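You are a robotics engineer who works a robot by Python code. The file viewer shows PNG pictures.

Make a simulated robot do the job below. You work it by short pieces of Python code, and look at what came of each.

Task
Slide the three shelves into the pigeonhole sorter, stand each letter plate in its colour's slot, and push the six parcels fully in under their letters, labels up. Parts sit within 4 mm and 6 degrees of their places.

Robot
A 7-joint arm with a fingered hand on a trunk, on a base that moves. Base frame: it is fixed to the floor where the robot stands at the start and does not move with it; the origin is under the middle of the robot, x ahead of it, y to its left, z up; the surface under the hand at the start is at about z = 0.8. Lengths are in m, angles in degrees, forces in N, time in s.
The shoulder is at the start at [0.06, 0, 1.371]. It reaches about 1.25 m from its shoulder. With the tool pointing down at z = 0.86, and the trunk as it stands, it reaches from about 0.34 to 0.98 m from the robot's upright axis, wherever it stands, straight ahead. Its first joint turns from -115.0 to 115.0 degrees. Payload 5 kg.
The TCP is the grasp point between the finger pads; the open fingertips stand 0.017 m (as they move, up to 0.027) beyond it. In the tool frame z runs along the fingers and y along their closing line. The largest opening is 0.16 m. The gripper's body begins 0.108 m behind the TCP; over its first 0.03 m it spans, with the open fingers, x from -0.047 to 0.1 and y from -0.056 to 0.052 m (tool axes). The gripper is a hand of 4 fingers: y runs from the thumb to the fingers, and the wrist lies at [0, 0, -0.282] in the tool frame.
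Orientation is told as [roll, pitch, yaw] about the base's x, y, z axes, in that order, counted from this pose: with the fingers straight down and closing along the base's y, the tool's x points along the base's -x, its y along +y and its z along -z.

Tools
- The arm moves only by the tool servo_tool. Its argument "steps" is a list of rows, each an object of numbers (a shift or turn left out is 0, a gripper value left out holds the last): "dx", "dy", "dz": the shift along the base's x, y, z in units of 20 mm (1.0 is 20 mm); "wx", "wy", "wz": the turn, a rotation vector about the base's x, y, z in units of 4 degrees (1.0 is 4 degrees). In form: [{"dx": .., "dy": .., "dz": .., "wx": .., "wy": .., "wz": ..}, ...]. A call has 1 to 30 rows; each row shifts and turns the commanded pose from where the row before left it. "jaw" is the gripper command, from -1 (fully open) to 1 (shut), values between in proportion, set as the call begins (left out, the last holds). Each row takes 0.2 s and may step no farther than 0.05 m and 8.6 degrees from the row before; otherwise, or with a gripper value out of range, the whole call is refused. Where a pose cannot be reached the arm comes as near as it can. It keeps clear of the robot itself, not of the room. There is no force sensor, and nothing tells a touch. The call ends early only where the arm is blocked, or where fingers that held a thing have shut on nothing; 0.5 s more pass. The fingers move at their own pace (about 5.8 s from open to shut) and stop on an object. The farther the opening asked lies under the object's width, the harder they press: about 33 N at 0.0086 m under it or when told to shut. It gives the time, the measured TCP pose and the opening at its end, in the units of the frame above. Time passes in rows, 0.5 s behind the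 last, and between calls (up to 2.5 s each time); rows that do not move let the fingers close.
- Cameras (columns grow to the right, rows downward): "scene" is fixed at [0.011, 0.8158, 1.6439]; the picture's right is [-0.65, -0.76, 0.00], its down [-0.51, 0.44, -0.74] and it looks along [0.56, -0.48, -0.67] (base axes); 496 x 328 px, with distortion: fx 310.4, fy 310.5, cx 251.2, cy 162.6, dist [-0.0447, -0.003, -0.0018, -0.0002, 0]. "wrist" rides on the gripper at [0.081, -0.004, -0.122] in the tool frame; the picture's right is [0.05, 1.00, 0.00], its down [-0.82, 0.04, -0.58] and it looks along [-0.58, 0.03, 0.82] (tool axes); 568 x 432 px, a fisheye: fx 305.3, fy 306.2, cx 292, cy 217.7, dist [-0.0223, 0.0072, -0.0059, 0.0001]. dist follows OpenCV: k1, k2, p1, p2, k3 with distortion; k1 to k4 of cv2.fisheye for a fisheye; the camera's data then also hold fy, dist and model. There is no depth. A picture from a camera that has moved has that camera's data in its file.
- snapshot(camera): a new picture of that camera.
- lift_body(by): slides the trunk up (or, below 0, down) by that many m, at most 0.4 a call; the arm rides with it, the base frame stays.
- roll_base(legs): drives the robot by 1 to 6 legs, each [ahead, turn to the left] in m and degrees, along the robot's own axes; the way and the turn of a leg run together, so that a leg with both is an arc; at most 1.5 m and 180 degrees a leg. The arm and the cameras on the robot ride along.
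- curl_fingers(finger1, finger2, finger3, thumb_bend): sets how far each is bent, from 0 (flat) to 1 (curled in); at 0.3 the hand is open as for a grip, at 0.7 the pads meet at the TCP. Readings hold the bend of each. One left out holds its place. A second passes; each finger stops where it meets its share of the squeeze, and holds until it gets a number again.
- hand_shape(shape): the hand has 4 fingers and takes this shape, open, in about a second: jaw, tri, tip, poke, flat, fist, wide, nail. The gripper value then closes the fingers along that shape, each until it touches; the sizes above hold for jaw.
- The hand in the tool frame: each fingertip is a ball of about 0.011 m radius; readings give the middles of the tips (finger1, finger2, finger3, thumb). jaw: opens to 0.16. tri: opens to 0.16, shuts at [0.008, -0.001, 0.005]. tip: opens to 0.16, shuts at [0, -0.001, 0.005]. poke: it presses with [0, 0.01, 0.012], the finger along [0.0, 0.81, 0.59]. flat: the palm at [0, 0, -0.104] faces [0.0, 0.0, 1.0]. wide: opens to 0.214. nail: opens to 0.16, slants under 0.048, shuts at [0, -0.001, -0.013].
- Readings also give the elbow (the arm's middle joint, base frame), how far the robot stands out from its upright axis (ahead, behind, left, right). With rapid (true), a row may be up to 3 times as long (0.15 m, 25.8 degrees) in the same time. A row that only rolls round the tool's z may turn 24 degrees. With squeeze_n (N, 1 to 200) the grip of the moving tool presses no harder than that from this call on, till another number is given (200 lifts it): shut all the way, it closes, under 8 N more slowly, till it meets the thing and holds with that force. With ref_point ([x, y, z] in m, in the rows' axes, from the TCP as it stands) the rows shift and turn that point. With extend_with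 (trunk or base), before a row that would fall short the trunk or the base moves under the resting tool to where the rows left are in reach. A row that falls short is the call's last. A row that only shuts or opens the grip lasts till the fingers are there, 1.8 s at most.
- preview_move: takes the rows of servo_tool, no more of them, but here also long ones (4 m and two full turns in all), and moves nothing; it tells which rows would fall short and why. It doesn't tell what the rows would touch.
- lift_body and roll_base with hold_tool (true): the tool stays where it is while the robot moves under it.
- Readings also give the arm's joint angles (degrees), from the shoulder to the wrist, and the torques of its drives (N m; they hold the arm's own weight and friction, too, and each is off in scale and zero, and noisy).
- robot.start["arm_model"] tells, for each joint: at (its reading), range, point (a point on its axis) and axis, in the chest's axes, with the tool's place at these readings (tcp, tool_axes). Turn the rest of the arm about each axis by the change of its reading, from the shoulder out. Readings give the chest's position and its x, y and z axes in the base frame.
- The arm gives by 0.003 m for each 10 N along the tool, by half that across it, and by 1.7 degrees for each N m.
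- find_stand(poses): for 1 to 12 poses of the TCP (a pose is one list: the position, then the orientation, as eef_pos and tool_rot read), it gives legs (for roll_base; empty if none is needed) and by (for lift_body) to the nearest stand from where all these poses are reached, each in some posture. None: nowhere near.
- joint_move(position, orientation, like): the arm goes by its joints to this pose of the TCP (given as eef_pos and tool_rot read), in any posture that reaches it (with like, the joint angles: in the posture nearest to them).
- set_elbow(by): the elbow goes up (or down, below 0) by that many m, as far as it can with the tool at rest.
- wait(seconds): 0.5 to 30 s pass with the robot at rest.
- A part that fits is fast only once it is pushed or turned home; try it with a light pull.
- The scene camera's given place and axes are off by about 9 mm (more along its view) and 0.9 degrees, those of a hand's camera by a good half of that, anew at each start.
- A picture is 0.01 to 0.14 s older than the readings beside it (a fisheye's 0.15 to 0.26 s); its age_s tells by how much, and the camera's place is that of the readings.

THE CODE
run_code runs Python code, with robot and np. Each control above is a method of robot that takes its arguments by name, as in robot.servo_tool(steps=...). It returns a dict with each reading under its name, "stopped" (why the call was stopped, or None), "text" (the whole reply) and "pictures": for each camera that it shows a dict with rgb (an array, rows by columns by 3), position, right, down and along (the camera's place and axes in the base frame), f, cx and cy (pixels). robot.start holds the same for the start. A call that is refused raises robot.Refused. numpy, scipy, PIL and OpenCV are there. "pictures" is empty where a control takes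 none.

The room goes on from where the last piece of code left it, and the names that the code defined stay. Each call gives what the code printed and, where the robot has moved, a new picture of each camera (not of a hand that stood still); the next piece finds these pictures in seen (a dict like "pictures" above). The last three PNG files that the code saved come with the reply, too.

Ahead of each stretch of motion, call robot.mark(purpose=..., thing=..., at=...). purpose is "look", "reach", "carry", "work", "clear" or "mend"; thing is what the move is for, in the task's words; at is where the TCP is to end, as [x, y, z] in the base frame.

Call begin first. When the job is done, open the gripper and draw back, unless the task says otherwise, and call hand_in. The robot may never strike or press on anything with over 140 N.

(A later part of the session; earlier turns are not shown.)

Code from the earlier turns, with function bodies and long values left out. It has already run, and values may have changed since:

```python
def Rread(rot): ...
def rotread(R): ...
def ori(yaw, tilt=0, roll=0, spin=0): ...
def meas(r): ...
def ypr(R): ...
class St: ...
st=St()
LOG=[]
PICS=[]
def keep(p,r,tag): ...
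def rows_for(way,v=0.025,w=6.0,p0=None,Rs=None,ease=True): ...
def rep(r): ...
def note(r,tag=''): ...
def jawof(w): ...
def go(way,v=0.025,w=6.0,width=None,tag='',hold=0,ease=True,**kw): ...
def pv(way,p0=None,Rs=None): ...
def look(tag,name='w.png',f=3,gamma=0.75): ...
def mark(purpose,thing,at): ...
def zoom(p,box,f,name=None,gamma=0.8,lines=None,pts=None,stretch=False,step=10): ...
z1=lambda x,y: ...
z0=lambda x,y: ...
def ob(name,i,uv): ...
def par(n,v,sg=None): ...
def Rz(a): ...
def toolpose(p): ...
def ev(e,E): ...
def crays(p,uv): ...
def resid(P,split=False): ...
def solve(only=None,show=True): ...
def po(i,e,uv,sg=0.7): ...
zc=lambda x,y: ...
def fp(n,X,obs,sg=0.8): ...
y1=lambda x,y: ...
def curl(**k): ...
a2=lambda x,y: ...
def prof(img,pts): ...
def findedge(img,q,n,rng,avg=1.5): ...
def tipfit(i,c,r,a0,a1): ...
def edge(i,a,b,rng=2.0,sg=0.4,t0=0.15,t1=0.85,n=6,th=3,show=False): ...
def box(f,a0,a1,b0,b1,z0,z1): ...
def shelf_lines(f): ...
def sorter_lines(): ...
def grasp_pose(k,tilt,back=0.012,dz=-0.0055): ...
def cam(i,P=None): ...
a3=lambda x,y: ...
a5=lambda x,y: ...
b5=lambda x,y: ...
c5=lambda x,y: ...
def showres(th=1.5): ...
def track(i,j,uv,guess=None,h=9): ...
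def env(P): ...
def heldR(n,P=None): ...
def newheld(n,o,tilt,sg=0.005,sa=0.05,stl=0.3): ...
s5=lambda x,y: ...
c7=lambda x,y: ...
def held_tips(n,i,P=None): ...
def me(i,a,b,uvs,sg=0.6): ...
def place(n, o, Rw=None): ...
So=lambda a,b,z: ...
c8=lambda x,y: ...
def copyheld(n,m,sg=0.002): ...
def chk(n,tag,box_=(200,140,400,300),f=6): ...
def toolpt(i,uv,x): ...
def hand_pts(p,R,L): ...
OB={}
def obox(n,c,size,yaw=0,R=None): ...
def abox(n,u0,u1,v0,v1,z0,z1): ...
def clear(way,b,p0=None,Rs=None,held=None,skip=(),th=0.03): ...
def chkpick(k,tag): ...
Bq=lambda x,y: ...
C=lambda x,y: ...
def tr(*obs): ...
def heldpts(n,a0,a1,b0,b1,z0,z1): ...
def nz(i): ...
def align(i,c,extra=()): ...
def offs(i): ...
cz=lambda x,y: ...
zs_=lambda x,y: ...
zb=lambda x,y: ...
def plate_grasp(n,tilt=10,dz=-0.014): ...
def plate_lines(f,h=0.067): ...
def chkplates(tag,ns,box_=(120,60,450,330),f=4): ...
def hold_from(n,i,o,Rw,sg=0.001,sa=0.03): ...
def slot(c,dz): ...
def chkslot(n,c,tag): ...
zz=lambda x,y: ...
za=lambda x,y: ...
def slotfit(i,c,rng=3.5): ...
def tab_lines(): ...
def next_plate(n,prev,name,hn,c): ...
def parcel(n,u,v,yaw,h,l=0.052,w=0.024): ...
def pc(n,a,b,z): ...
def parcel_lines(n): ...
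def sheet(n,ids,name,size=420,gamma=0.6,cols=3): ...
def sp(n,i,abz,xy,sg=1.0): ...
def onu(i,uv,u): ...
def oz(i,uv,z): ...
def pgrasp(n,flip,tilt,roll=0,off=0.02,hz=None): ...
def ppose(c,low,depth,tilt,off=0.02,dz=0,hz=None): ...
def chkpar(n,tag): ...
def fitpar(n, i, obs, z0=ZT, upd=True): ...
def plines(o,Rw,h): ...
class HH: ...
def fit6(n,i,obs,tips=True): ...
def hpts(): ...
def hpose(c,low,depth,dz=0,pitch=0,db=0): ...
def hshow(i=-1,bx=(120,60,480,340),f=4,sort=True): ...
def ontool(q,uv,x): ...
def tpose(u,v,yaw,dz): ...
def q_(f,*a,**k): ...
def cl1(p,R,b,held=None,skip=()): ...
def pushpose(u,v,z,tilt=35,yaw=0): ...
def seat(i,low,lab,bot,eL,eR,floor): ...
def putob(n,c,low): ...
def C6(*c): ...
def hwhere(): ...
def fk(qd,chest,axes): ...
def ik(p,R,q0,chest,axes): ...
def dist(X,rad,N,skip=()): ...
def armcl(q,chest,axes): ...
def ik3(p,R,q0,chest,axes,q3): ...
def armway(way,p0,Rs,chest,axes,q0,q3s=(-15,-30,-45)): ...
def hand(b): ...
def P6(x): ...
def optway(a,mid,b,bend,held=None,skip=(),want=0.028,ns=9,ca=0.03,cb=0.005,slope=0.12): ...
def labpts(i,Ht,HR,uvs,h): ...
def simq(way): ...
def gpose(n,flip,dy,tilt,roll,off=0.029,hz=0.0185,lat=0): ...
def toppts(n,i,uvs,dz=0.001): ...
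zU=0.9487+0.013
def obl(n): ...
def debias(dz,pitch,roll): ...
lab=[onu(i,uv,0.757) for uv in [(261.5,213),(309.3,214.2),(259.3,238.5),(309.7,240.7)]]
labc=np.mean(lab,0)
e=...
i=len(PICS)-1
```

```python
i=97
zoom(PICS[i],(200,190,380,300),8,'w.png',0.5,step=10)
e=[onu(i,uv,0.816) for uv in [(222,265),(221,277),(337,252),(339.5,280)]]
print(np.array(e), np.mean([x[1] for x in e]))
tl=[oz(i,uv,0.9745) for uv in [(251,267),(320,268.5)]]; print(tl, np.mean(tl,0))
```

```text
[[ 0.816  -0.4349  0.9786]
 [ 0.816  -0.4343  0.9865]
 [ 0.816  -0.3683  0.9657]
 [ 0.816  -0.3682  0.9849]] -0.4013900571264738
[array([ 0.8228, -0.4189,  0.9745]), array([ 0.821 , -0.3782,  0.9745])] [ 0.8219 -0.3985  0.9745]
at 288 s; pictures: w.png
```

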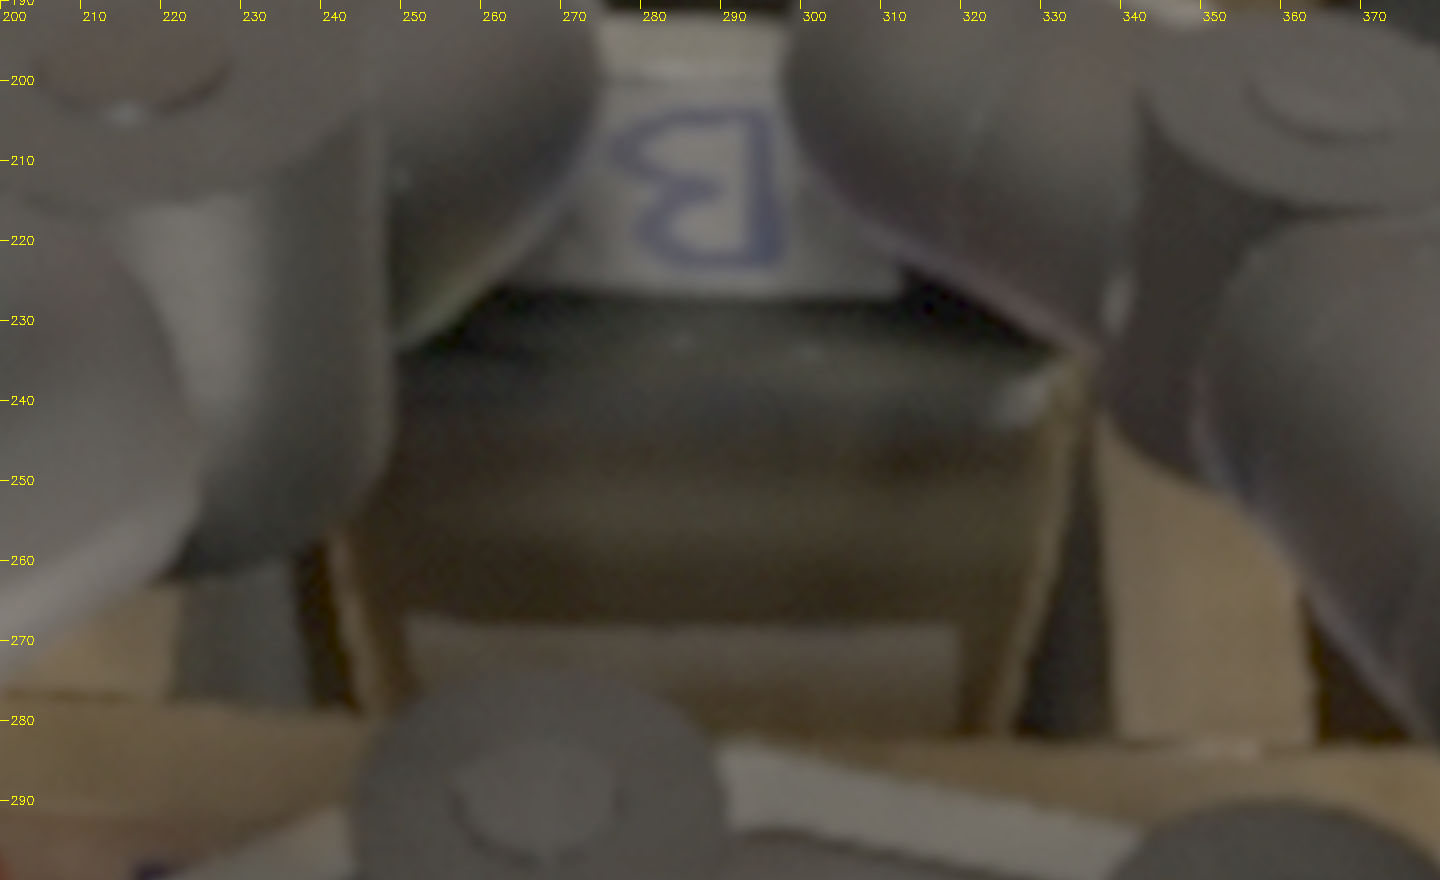

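```python
i=97
print('rear label edge',onu(i,(312.5,227),0.791), '-> centre', onu(i,(312.5,227),0.791)[1]-0.0138)
for z in (0.9725,0.9737):
    L=[oz(i,uv,z) for uv in [(241,257),(245,278)]]; Rr=[oz(i,uv,z) for uv in [(336,237),(332,258),(326.5,281)]]
    print(z,np.array(L),np.array(Rr))
print(cam(i)[0] if isinstance(cam(i),tuple) else '')
```

```text
rear label edge [ 0.791  -0.3857  0.9681] -> centre -0.39948851318260825
0.9725 [[ 0.8157 -0.4245  0.9725]
 [ 0.8399 -0.4239  0.9725]] [[ 0.7929 -0.3733  0.9725]
 [ 0.8125 -0.3723  0.9725]
 [ 0.8393 -0.3715  0.9725]]
0.9737 [[ 0.8139 -0.4242  0.9737]
 [ 0.8378 -0.4237  0.9737]] [[ 0.7914 -0.3736  0.9737]
 [ 0.8108 -0.3726  0.9737]
 [ 0.8372 -0.3719  0.9737]]
at 288 s; pictures: none, as the robot has not moved
```

```python
mark('clear','flat parcel B',pushpose(0.760,-0.4003,zU,14)[0])
go([pushpose(0.760,-0.4003,zU,14)],v=0.014,hold=0)
curl(finger2=0.535,thumb_bend=0.54)
look('B2 check',None)
i=len(PICS)-1
zoom(PICS[i],(90,110,470,320),4,'w.png',0.6,step=10)
```

```text
t 289.0 stop None | p [ 0.7595 -0.3999  0.9667] ypr [ 0.4 14.2 -0.2] | err mm [0.8 0.4 0.1] deg [-0.2 -0.2  0.4] | w 0.0741 q [-63.1, 71.3, -56.7, 108.4, -82.2, -53.0, -3.7]
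t 290.0 stop None | p [ 0.7592 -0.4001  0.9667] ypr [ 0.4 14.1 -0.2] | err mm [0.4 0.2 0.1] deg [-0.2 -0.1  0.4] | w 0.1006 q [-63.1, 71.4, -56.8, 108.4, -82.3, -53.0, -3.6]
  tips [[0.0303, 0.0663, 0.0068], [0.0002, 0.0445, 0.0064], [-0.0299, -0.0252, -0.0532], [0.0002, -0.0444, 0.0044]] bend [0.42, 0.53, 1.0, 0.54]
pic 98 B2 check
at 290 s; pictures: scene, wrist, w.png
```

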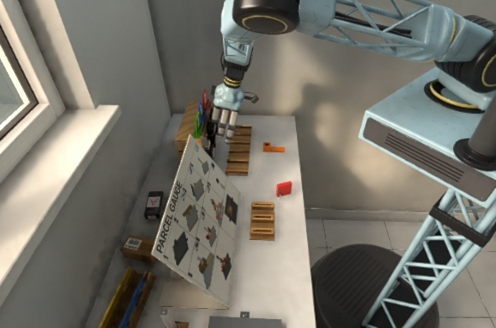

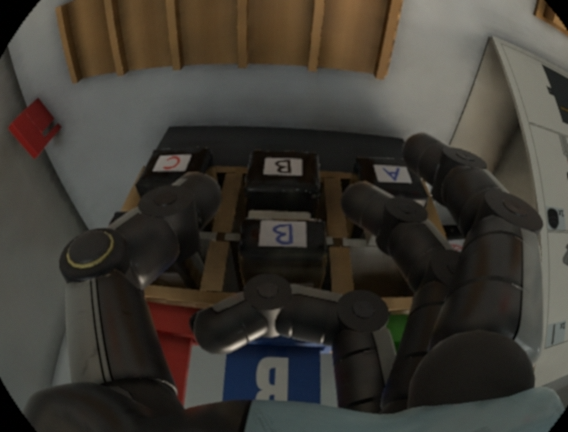

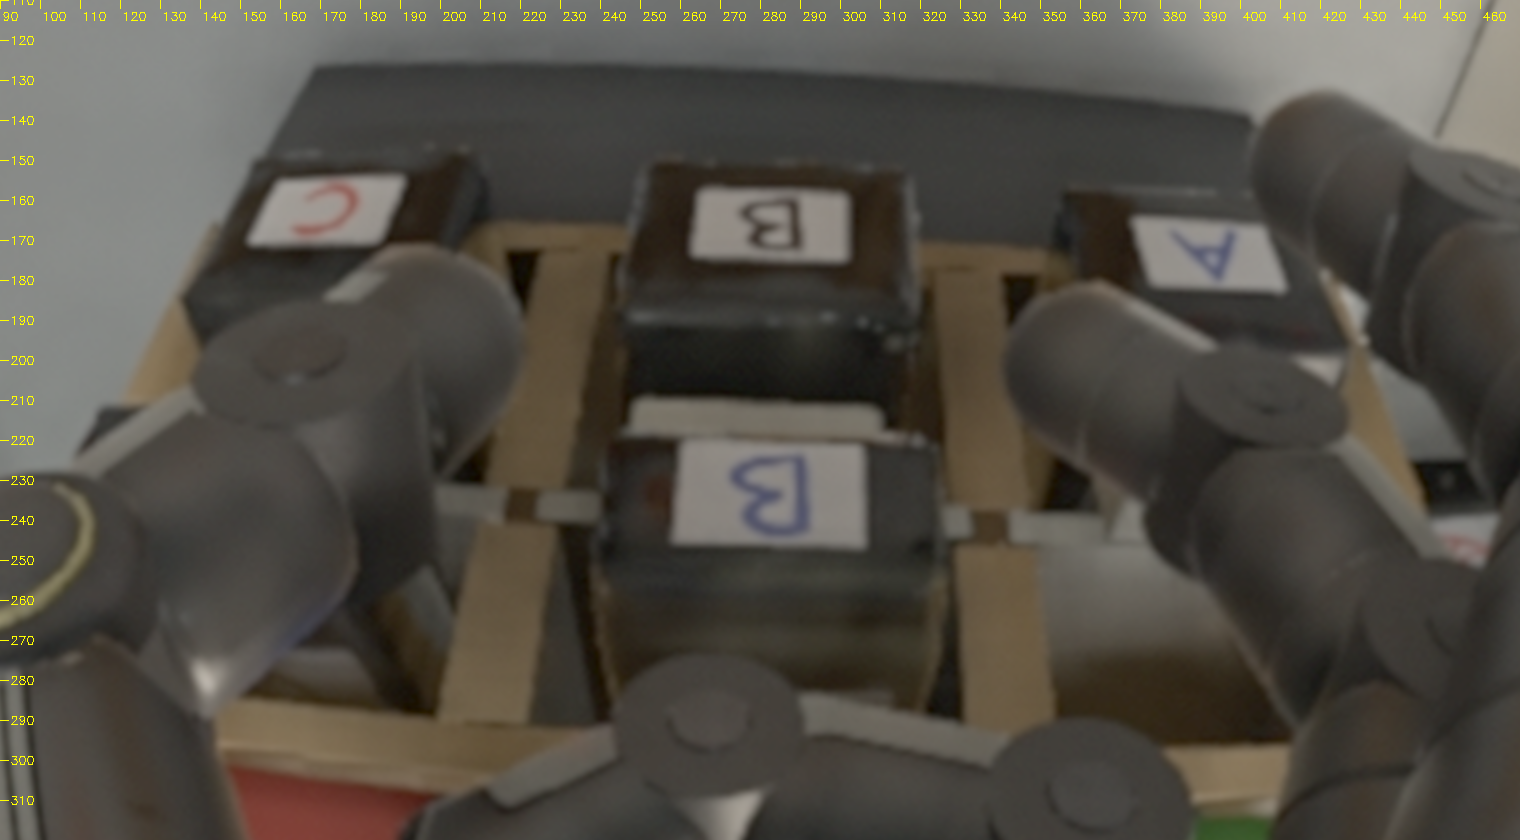

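```python
look('B2 check b',None); i=len(PICS)-1
zoom(PICS[i],(185,140,375,305),8,'w.png',0.5,step=10)
```

```text
pic 99 B2 check b
at 290 s; pictures: w.png
```

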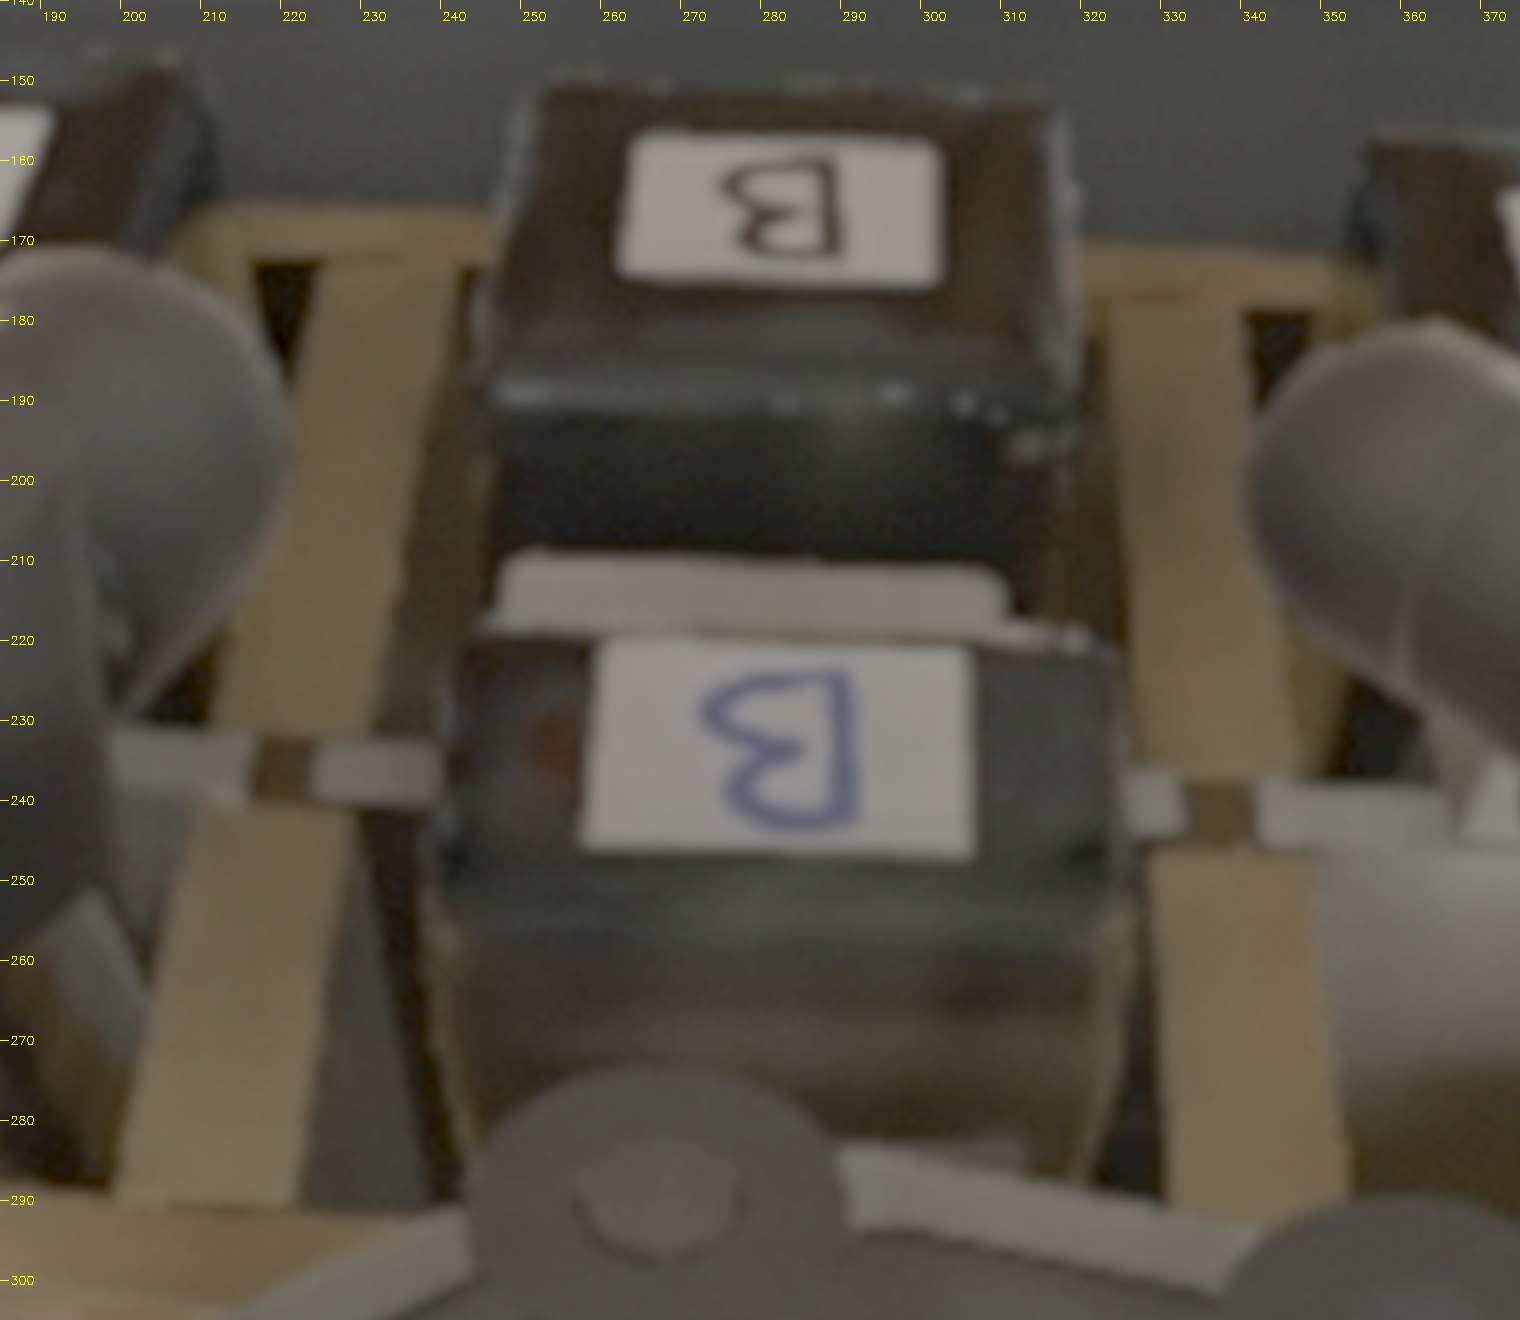

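```python
i=99
e=[onu(i,uv,0.816) for uv in [(229.3,243),(222,290),(328.5,248),(331,291)]]
print(np.array(e)); cc=np.mean([x[1] for x in e]); print('cell',cc)
lab=[onu(i,uv,0.790) for uv in [(259.8,220),(306.5,221),(257.5,246),(307,247.3)]]; print(np.array(lab)); print('rear label off',np.mean(lab,0)[1]-cc)
print('top label right corner',oz(i,(313,282.5),0.9745), oz(i,(313,282.5),0.9745)[1]-0.0203-cc)
L=[oz(i,uv,0.9725) for uv in [(237.5,255),(239,270),(242.5,286)]]; Rr=[oz(i,uv,0.9725) for uv in [(327,255),(325,272),(321,288)]]
print(np.array(L),np.array(Rr),(np.array(L)+np.array(Rr))[:,1]/2-cc)
e=[onu(i,uv,0.816) for uv in [(242,175),(231,230),(323.3,180),(327,232)]]; print(np.array(e)); c2=np.mean([x[1] for x in e]); print('cell',c2)
lab=[onu(i,uv,0.792) for uv in [(264,156.3),(302.7,157.7),(262,174.5),(302.7,176)]]; print(np.array(lab)); print('lower label off',np.mean(lab,0)[1]-c2)
print('tab',[onu(i,uv,0.799) for uv in [(247.5,214),(311,215)]])
```

```text
[[ 0.816  -0.4339  0.9508]
 [ 0.816  -0.4337  0.986 ]
 [ 0.816  -0.3676  0.9508]
 [ 0.816  -0.3677  0.983 ]]
cell -0.4007548585448434
[[ 0.79   -0.4127  0.9514]
 [ 0.79   -0.3849  0.9504]
 [ 0.79   -0.4124  0.9703]
 [ 0.79   -0.3849  0.9696]]
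rear label off 0.002009231779029119
top label right corner [ 0.8213 -0.378   0.9745] 0.0024390563189758963
[[ 0.797  -0.424   0.9725]
 [ 0.8137 -0.4246  0.9725]
 [ 0.8347 -0.424   0.9725]] [[ 0.7925 -0.3734  0.9725]
 [ 0.8111 -0.3717  0.9725]
 [ 0.8322 -0.3713  0.9725]] [0.0021 0.0026 0.0031]
[[ 0.816  -0.434   0.8827]
 [ 0.816  -0.4343  0.9398]
 [ 0.816  -0.3677  0.8837]
 [ 0.816  -0.3679  0.9373]]
cell -0.40096086164762945
[[ 0.792  -0.4154  0.8877]
 [ 0.792  -0.3865  0.8869]
 [ 0.792  -0.4151  0.9084]
 [ 0.792  -0.3867  0.9078]]
lower label off 3.9275627453150275e-05
tab [array([ 0.799 , -0.4219,  0.9393]), array([ 0.799 , -0.3809,  0.9374])]
at 290 s; pictures: none, as the robot has not moved
```

```python
putob('B2',0,False)
zoom(PICS[97],(70,120,230,300),7,'w.png',0.5,step=10)
bend=[.42,.535,1,.54]
for dy in (0,2,4,6):
  for tilt in (9,12):
    for roll in (2,4,6):
        p,R=gpose('A2',0,dy,tilt,roll,off=0.027,hz=0.0182)
        print(dy,tilt,roll,p,ypr(R),end=' ')
        clear([(p,R)],bend,p0=p+[0,0,0.001],Rs=R,skip=('A2',),th=0.03)
```

```text
0 9 2 [ 0.977  -0.1119  0.8251] [-82.6803   9.       2.    ] clear: table-f1.nail 2@100%, sill-wrist 12@0%, wallB-f1.2.0 15@0%
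0 9 4 [ 0.9768 -0.112   0.8251] [-82.6803   9.       4.    ] clear: table-th.nail 3@100%, wallB-f1.2.0 16@0%, sill-wrist 20@0%
0 9 6 [ 0.9766 -0.112   0.8251] [-82.6803   9.       6.    ] clear: table-th.nail 1@100%, wallB-f1.2.0 17@0%, sill-wrist 28@0%
0 12 2 [ 0.9769 -0.1116  0.8251] [-82.6803  12.       2.    ] clear: table-f1.nail 0@100%, sill-wrist 15@0%, wallB-f1.2.0 15@0%
0 12 4 [ 0.9767 -0.1117  0.8251] [-82.6803  12.       4.    ] clear: table-f1.nail 3@100%, wallB-f1.2.0 16@0%, sill-wrist 23@0%
0 12 6 [ 0.9765 -0.1117  0.825 ] [-82.6803  12.       6.    ] clear: table-th.nail 1@100%, wallB-f1.2.0 17@0%
2 9 2 [ 0.9769 -0.112   0.8251] [-80.6803   9.       2.    ] clear: table-f1.nail 2@100%, sill-wrist 13@0%, wallB-f1.2.0 17@0%
2 9 4 [ 0.9767 -0.112   0.8251] [-80.6803   9.       4.    ] clear: table-th.nail 3@100%, wallB-f1.2.0 18@0%, sill-wrist 21@0%
2 9 6 [ 0.9765 -0.112   0.8251] [-80.6803   9.       6.    ] clear: table-th.nail 1@100%, wallB-f1.2.0 19@0%, sill-wrist 29@0%
2 12 2 [ 0.9769 -0.1117  0.8251] [-80.6803  12.       2.    ] clear: table-f1.nail 0@100%, sill-wrist 17@0%, wallB-f1.2.0 17@0%
2 12 4 [ 0.9767 -0.1117  0.8251] [-80.6803  12.       4.    ] clear: table-f1.nail 3@100%, wallB-f1.2.0 18@0%, sill-wrist 24@0%
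2 12 6 [ 0.9765 -0.1117  0.825 ] [-80.6803  12.       6.    ] clear: table-th.nail 1@100%, wallB-f1.2.0 19@0%
4 9 2 [ 0.9769 -0.112   0.8251] [-78.6803   9.       2.    ] clear: table-f1.nail 2@100%, sill-wrist 14@0%, wallB-f1.2.0 18@0%
4 9 4 [ 0.9767 -0.112   0.8251] [-78.6803   9.       4.    ] clear: table-th.nail 3@100%, wallB-f1.2.0 19@0%, sill-wrist 22@0%
4 9 6 [ 0.9765 -0.1121  0.8251] [-78.6803   9.       6.    ] clear: table-th.nail 1@100%, wallB-f1.2.0 20@0%
4 12 2 [ 0.9769 -0.1117  0.8251] [-78.6803  12.       2.    ] clear: table-f1.nail 0@100%, sill-wrist 18@0%, wallB-f1.2.0 19@0%
4 12 4 [ 0.9767 -0.1117  0.8251] [-78.6803  12.       4.    ] clear: table-f1.nail 3@100%, wallB-f1.2.0 19@0%, sill-wrist 26@0%
4 12 6 [ 0.9765 -0.1117  0.825 ] [-78.6803  12.       6.    ] clear: table-th.nail 1@100%, wallB-f1.2.0 20@0%
6 9 2 [ 0.9769 -0.112   0.8251] [-76.6803   9.       2.    ] clear: table-f1.nail 2@100%, sill-wrist 15@0%, wallB-f2.1.0 20@0%
6 9 4 [ 0.9767 -0.112   0.8251] [-76.6803   9.       4.    ] clear: table-th.nail 3@100%, wallB-f1.2.0 21@0%, sill-wrist 23@0%
6 9 6 [ 0.9765 -0.1121  0.8251] [-76.6803   9.       6.    ] clear: table-th.nail 1@100%, wallB-f1.2.0 22@0%
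6 12 2 [ 0.9768 -0.1117  0.8251] [-76.6803  12.       2.    ] clear: table-f1.nail 0@100%, sill-wrist 20@0%, wallB-f1.2.0 20@0%
6 12 4 [ 0.9766 -0.1117  0.8251] [-76.6803  12.       4.    ] clear: table-f1.nail 3@100%, wallB-f1.2.0 21@0%, sill-wrist 27@0%
6 12 6 [ 0.9764 -0.1118  0.825 ] [-76.6803  12.       6.    ] clear: table-th.nail 1@100%, wallB-f1.2.0 22@0%
at 290 s; pictures: w.png
```

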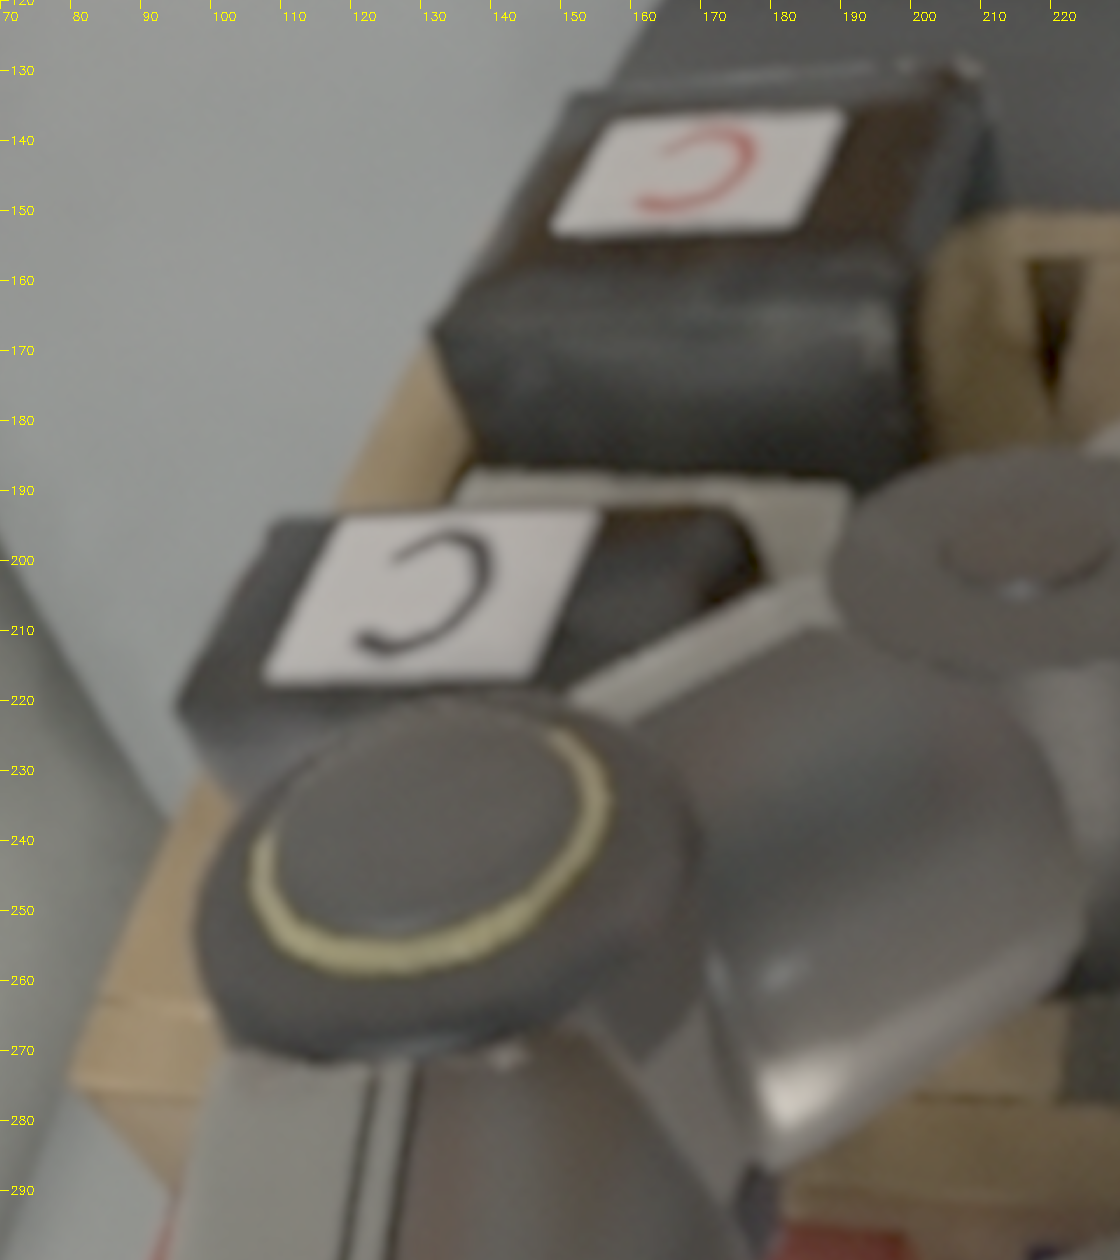

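```python
i=97
c4=[(119,193.8),(156,192.5),(107.5,217.3),(146,217)]
for u in (0.789,0.791,0.793): 
    a=np.array([onu(i,uv,u) for uv in c4]); print(u,a.mean(0),a[1,1]-a[0,1],a[3,1]-a[2,1])
c4=[(157.5,137),(191,135.3),(148.5,154),(184,152.5)]
for u in (0.791,0.793): 
    a=np.array([onu(i,uv,u) for uv in c4]); print('low',u,a.mean(0),a[1,1]-a[0,1],a[3,1]-a[2,1])
print('outer',onu(i,(80,274.5),0.816),onu(i,(85,262.5),0.816),onu(i,(118,191),0.816))
for k in ('board','prop','sill','wallB','brown','A2','qA','top','brkL','gauge'): print(k,OB[k])
print(st.last.keys())
```

```text
0.789 [ 0.789  -0.4901  0.9599] 0.025815841114795346 0.025825347239599394
0.791 [ 0.791  -0.4916  0.958 ] 0.02624652007957068 0.02625618479258318
0.793 [ 0.793  -0.493   0.9562] 0.02667719904434601 0.026687022345566858
low 0.791 [ 0.791  -0.4854  0.8978] 0.02714581169880148 0.0271710704129019
low 0.793 [ 0.793  -0.4868  0.895 ] 0.027591247133479435 0.02761692031764329
outer [ 0.816  -0.528   0.9959] [ 0.816  -0.5278  0.9867] [ 0.816  -0.5284  0.9217]
board (array([ 0.7595, -0.003 ,  0.9333]), array([0.0025, 0.21  , 0.154 ]), array([[ 0.8805,  0.    ,  0.474 ],
       [ 0.    ,  1.    ,  0.    ],
       [-0.474 ,  0.    ,  0.8805]]))
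prop (array([ 0.783 , -0.004 ,  0.7965]), array([0.093 , 0.211 , 0.0065]), array([[ 1., -0.,  0.],
       [ 0.,  1.,  0.],
       [ 0.,  0.,  1.]]))
sill (array([1.0565, 0.302 , 1.1715]), array([0.0435, 0.498 , 0.0165]), array([[ 1., -0.,  0.],
       [ 0.,  1.,  0.],
       [ 0.,  0.,  1.]]))
wallB (array([1.186, 0.5  , 1.5  ]), array([0.114, 1.5  , 1.5  ]), array([[ 1., -0.,  0.],
       [ 0.,  1.,  0.],
       [ 0.,  0.,  1.]]))
brown (array([0.975, 0.04 , 0.82 ]), array([0.05  , 0.028 , 0.0225]), array([[ 0.9962,  0.0872,  0.    ],
       [-0.0872,  0.9962,  0.    ],
       [ 0.    ,  0.    ,  1.    ]]))
A2 (array([ 0.9807, -0.1396,  0.8131]), array([0.0533, 0.0243, 0.0121]), array([[ 0.1274,  0.9919,  0.    ],
       [-0.9919,  0.1274,  0.    ],
       [ 0.    ,  0.    ,  1.    ]]))
qA (array([ 0.8332, -0.3209,  1.03  ]), array([0.003 , 0.0285, 0.032 ]), array([[ 1., -0.,  0.],
       [ 0.,  1.,  0.],
       [ 0.,  0.,  1.]]))
top (array([ 0.862 , -0.4015,  0.9924]), array([0.046 , 0.1275, 0.0052]), array([[ 1., -0.,  0.],
       [ 0.,  1.,  0.],
       [ 0.,  0.,  1.]]))
brkL (array([ 0.862, -0.266,  0.802]), array([0.009, 0.012, 0.004]), array([[1., 0., 0.],
       [0., 1., 0.],
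       [0., 0., 1.]]))
gauge (array([0.635, 0.35 , 0.805]), array([0.105, 0.15 , 0.015]), array([[ 1., -0.,  0.],
       [ 0.,  1.,  0.],
       [ 0.,  0.,  1.]]))
dict_keys(['stopped', 'text', 'time_s', 'eef_pos', 'tool_rot', 'grip_width', 'shape', 'bend', 'fingertips', 'joint angles', 'joint torques', 'elbow', 'trunk travel left (down, up)', 'robot x, y, heading', 'stands out', 'chest position', 'chest axes', 'pictures'])
at 290 s; pictures: none, as the robot has not moved
```

```python
from PIL import Image
ims=[Image.fromarray(PICS[k]['rgb']).crop((40,100,400,340)).resize((720,480),Image.BICUBIC) for k in (89,90,91,92,93,94)]
W=Image.new('RGB',(1440,1440))
for k,im in enumerate(ims): W.paste(im.point(lambda x:255*(x/255)**0.6),((k%2)*720,(k//2)*480))
W.save('w.png')
print(LOG[-12:] if isinstance(LOG,list) and len(str(LOG[-1]))<400 else type(LOG))
print(OB['C1'],OB['B2'],OB['C2'])
R=ori(0,10.8,6.4); p=np.array([0.781,-0.395,0.974])
for th in (.59,.56,.525):
    clear([(p,R)],[.42,.54,1,th],p0=p+[0,0,0.0005],Rs=R,skip=('B2',),th=0.02)
```

```text
<class 'list'>
(array([ 0.8445, -0.4811,  0.9612]), array([0.055 , 0.025 , 0.0125]), array([[1., 0., 0.],
       [0., 1., 0.],
       [0., 0., 1.]])) (array([ 0.8445, -0.401 ,  0.9612]), array([0.055 , 0.025 , 0.0125]), array([[1., 0., 0.],
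       [0., 1., 0.],
       [0., 0., 1.]])) (array([ 0.8445, -0.4811,  0.9007]), array([0.055 , 0.025 , 0.0202]), array([[1., 0., 0.],
       [0., 1., 0.],
       [0., 0., 1.]]))
clear: slots-f3.2.0 7@100%, top-f3.2.0 10@100%, C1-th.2.2 11@100%, tab2-th.nail 11@100%, qB-f3.2.0 15@0%, tab1-f2.nail 15@100%, qA-f3.1.0 20@0%
clear: C1-th.2.5 7@100%, slots-f3.2.0 7@100%, top-f3.2.0 10@100%, tab2-th.3.0 15@100%, qB-f3.2.0 15@0%, tab1-f2.nail 15@100%, qA-f3.1.0 20@0%
clear: C1-th.2.5 2@100%, slots-f3.2.0 7@100%, top-f3.2.0 10@100%, qB-f3.2.0 15@0%, tab1-f2.nail 15@100%, tab3-th.nail 15@100%, tab2-th.3.0 19@100%, qA-f3.1.0 20@0%
at 290 s; pictures: w.png
```

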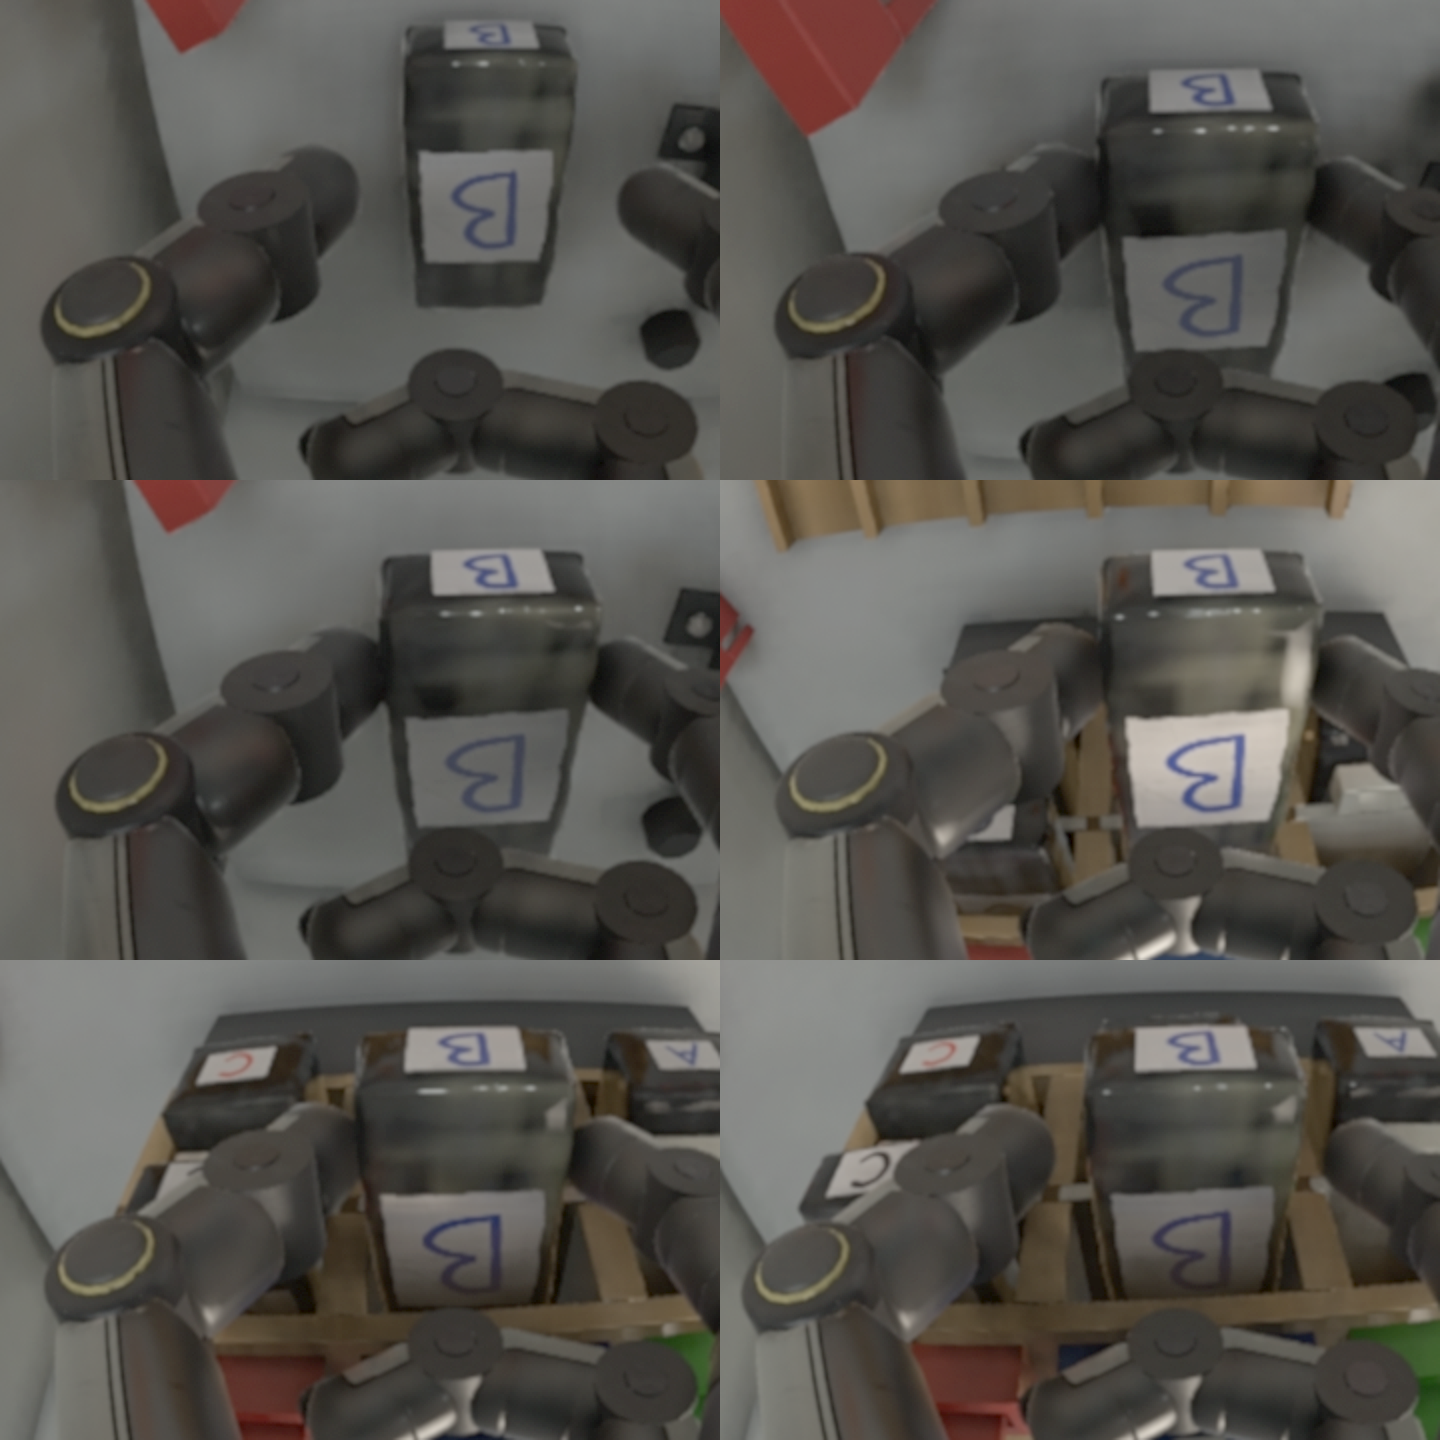

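```python
way=[pushpose(0.760,-0.488,zU,14)]
clear(way,[.42,.535,1,.54])
mark('mend','flat parcel C (shifted sideways)',way[-1][0])
go(way,v=0.02,hold=2)
look('C1 check',None)
i=len(PICS)-1
zoom(PICS[i],(195,135,395,305),8,'w.png',0.5,step=10)
```

```text
clear: B2-f2.nail 16@26%, C1-th.nail 17@13%, tab2-f2.nail 26@33%, tab3-th.nail 27@20%, top-f3.2.0 27@0%, tab1-f2.nail 28@0%, div1-f3.2.0 30@33%
t 291.7 stop None | p [ 0.7586 -0.4901  0.9663] ypr [ 0.4 14.1 -0.1] | err mm [-0.2 -2.1 -0.3] deg [-0.1 -0.1  0.4] | w 0.1007 q [-54.3, 73.8, -58.0, 101.6, -84.9, -56.3, -5.1]
pic 100 C1 check
at 292 s; pictures: scene, wrist, w.png
```

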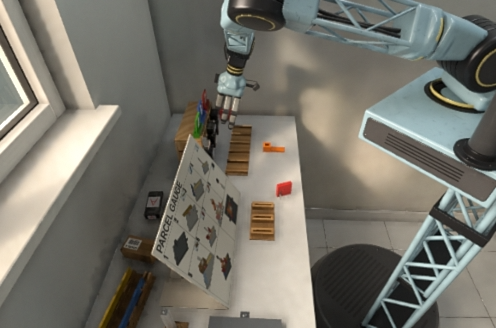

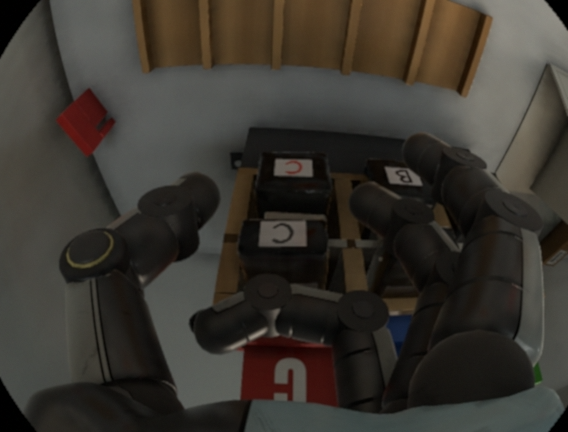

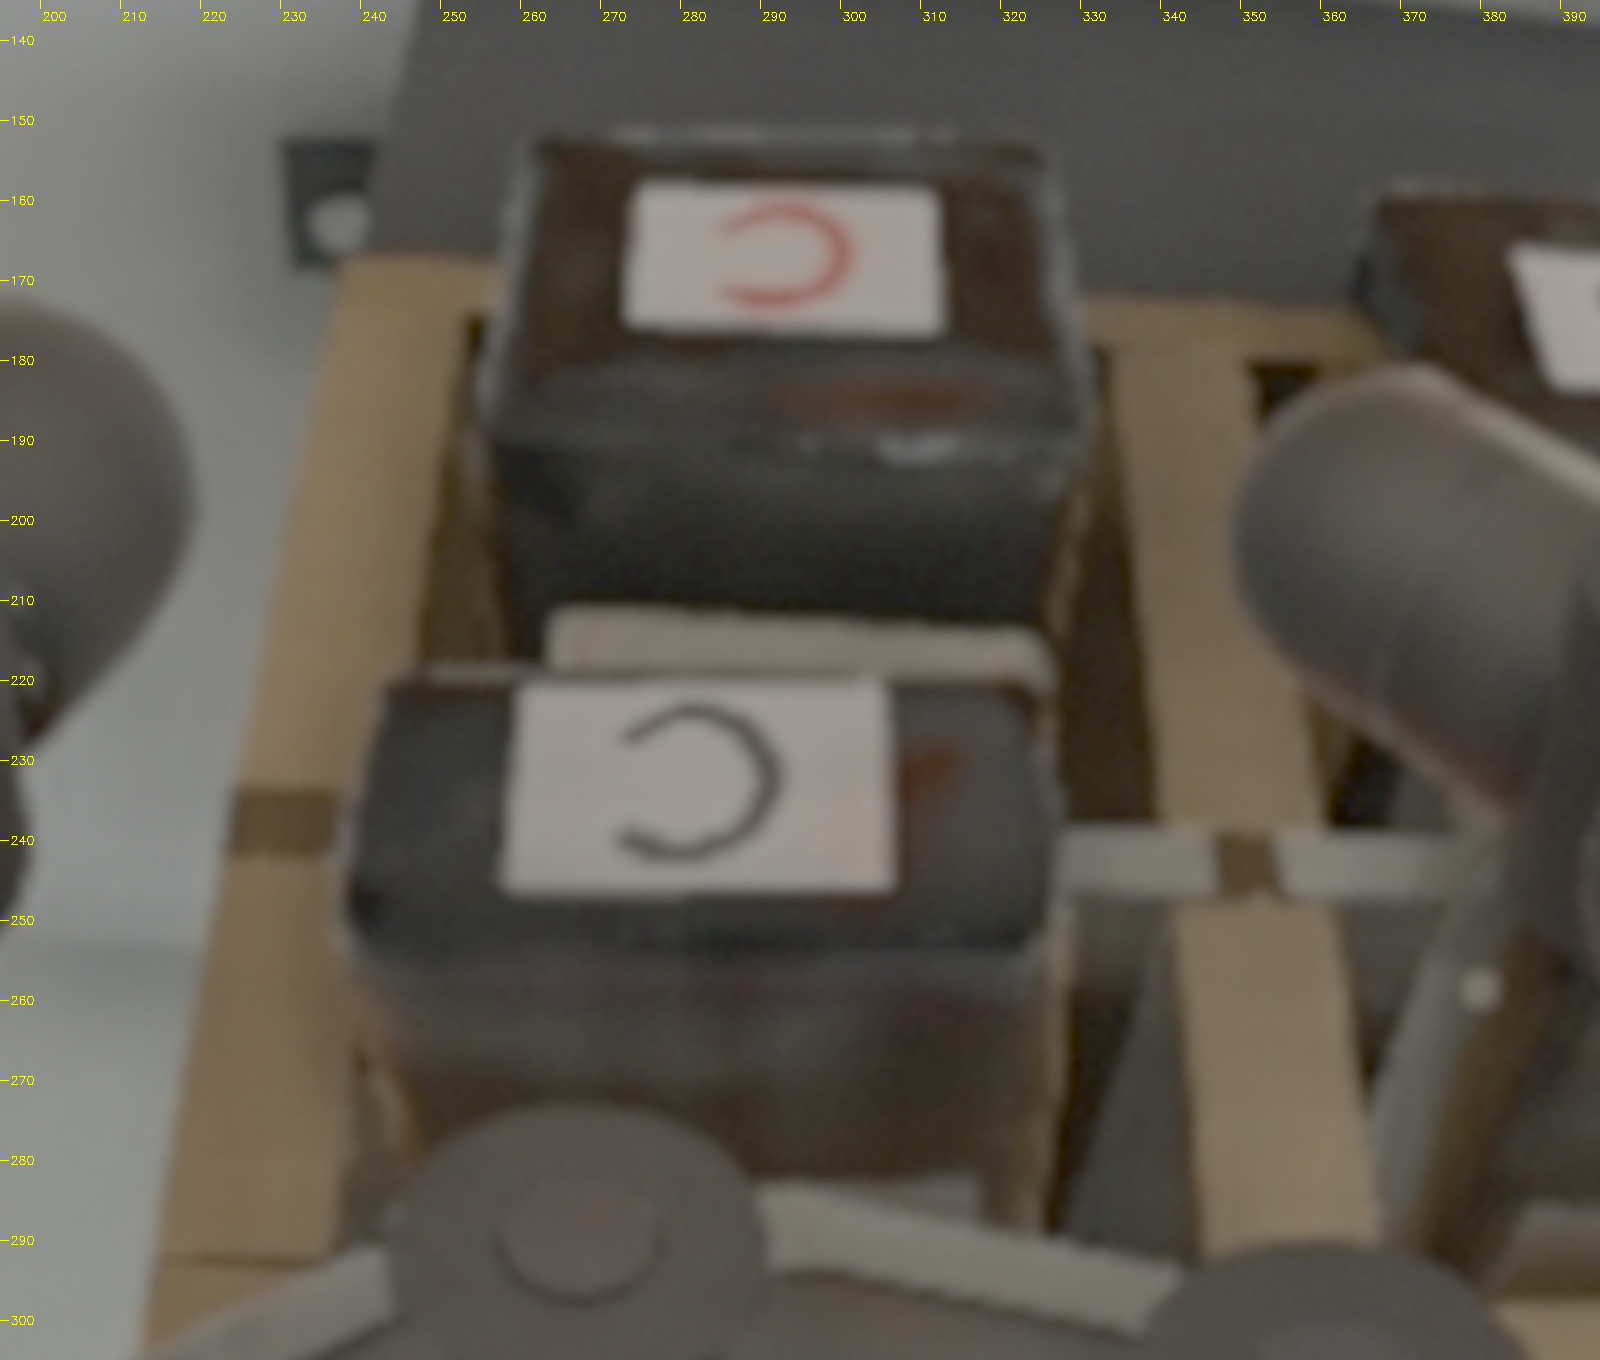

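```python
i=100
e=[onu(i,uv,0.816) for uv in [(239.5,268),(236.7,291),(341.5,249),(345.5,290)]]
print(np.array(e)); cc=np.mean([x[1] for x in e]); print('cell',cc)
lab=[onu(i,uv,0.789) for uv in [(260,220.2),(306.3,219.8),(257.4,246.7),(307.2,246.6)]]; print(np.array(lab)); print('rear label off',np.mean(lab,0)[1]-cc)
print('top label right corner',oz(i,(317.5,282),0.9745), oz(i,(317.5,282),0.9745)[1]-0.0203-cc)
L=[oz(i,uv,0.9725) for uv in [(237,255),(241,270),(244.5,280)]]; Rr=[oz(i,uv,0.9725) for uv in [(329.5,255),(328.3,270),(326.7,280),(325.5,288)]]
print(np.array(L),np.array(Rr),(np.array(L)+np.array(Rr[:3]))[:,1]/2-cc)
a,b=oz(i,(257.4,246.7),0.970),oz(i,(307.2,246.6),0.970); print('yaw from label',np.degrees(np.arctan2(-(b-a)[0],(b-a)[1])))
a,b=oz(i,(264,210.5),0.9447),oz(i,(322,213.8),0.9447); print('yaw of tab',np.degrees(np.arctan2(-(b-a)[0],(b-a)[1])))
a,b=oz(i,(238,166.5),0.872),oz(i,(365,173.3),0.872); print('yaw of sorter',np.degrees(np.arctan2(-(b-a)[0],(b-a)[1])))
e=[onu(i,uv,0.816) for uv in [(253,176),(247,216),(333.8,180),(340,236)]]; print(np.array(e)); c2=np.mean([x[1] for x in e]); print('cell',c2)
lab=[onu(i,uv,0.792) for uv in [(274.3,157.5),(312.3,158.8),(272.7,176),(313.3,177.3)]]; print(np.array(lab)); print('lower label off',np.mean(lab,0)[1]-c2)
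a,b=oz(i,(272.7,176),0.908),oz(i,(313.3,177.3),0.908); print('yaw lower',np.degrees(np.arctan2(-(b-a)[0],(b-a)[1])))
L=[oz(i,uv,0.919) for uv in [(253,190),(256,215)]]; Rr=[oz(i,uv,0.919) for uv in [(332,194),(327.5,217)]]
print(np.array(L),np.array(Rr),(np.array(L)+np.array(Rr))[:,1]/2-c2)
print('tab',[onu(i,uv,0.799) for uv in [(263.5,215),(326.5,219)]])
```

```text
[[ 0.816  -0.515   0.9694]
 [ 0.816  -0.5149  0.9858]
 [ 0.816  -0.4487  0.951 ]
 [ 0.816  -0.4485  0.9821]]
cell -0.48177859424468567
[[ 0.789  -0.5026  0.9521]
 [ 0.789  -0.4751  0.95  ]
 [ 0.789  -0.5025  0.9713]
 [ 0.789  -0.4749  0.9695]]
rear label off -0.0070196090435142855
top label right corner [ 0.8202 -0.4653  0.9745] -0.003799841946799165
[[ 0.7966 -0.5145  0.9725]
 [ 0.8132 -0.5134  0.9725]
 [ 0.8257 -0.5122  0.9725]] [[ 0.7921 -0.462   0.9725]
 [ 0.8084 -0.4601  0.9725]
 [ 0.8208 -0.4592  0.9725]
 [ 0.8319 -0.4583  0.9725]] [-0.0064 -0.005  -0.0039]
yaw from label 4.966206930663087
yaw of tab -0.5390525497288391
yaw of sorter 0.3382399379558007
[[ 0.816  -0.5149  0.8828]
 [ 0.816  -0.5148  0.9259]
 [ 0.816  -0.4487  0.8823]
 [ 0.816  -0.4488  0.94  ]]
cell -0.48178810848521436
[[ 0.792  -0.4977  0.8879]
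 [ 0.792  -0.4692  0.8869]
 [ 0.792  -0.4976  0.9089]
 [ 0.792  -0.4692  0.9079]]
lower label off -0.001608702847559873
yaw lower 1.6916460598954304
[[ 0.7966 -0.5104  0.919 ]
 [ 0.8224 -0.5091  0.919 ]] [[ 0.7965 -0.4561  0.919 ]
 [ 0.8206 -0.4557  0.919 ]] [-0.0015 -0.0006]
tab [array([ 0.799 , -0.5017,  0.9391]), array([ 0.799 , -0.4608,  0.9398])]
at 292 s; pictures: none, as the robot has not moved
```

```python
mark('mend','flat parcel C (square it and push home)',pushpose(0.780,-0.4805,zU,14)[0])
curl(finger2=0.67,thumb_bend=0.68)
go([pushpose(0.7775,-0.488,zU,14),pushpose(0.7795,-0.484,zU,14),pushpose(0.7815,-0.4803,zU,14)],v=0.005,hold=2)
look('C1 squared',None)
i=len(PICS)-1
zoom(PICS[i],(195,135,395,305),8,'w.png',0.5,step=10)
```

```text
t 292.7 stop None | p [ 0.7587 -0.49    0.9664] ypr [ 0.3 14.1 -0.2] | err mm [-0.1 -2.  -0.2] deg [-0.2 -0.1  0.3] | w 0.0747 q [-54.4, 73.8, -58.0, 101.7, -84.8, -56.2, -5.1]
  tips [[0.0303, 0.0663, 0.0068], [-0.0003, 0.018, 0.0078], [-0.0299, -0.0252, -0.0532], [0.0, -0.0172, 0.0045]] bend [0.42, 0.66, 1.0, 0.68]
t 295.0 stop None | p [ 0.7764 -0.4816  0.968 ] ypr [-0.2 13.8 -0.1] | err mm [-3.9 -1.3  1.4] deg [-0.1  0.2 -0.2] | w 0.075 q [-55.3, 74.4, -58.5, 99.5, -86.1, -56.4, -1.3]
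pic 101 C1 squared
at 295 s; pictures: scene, wrist, w.png
```

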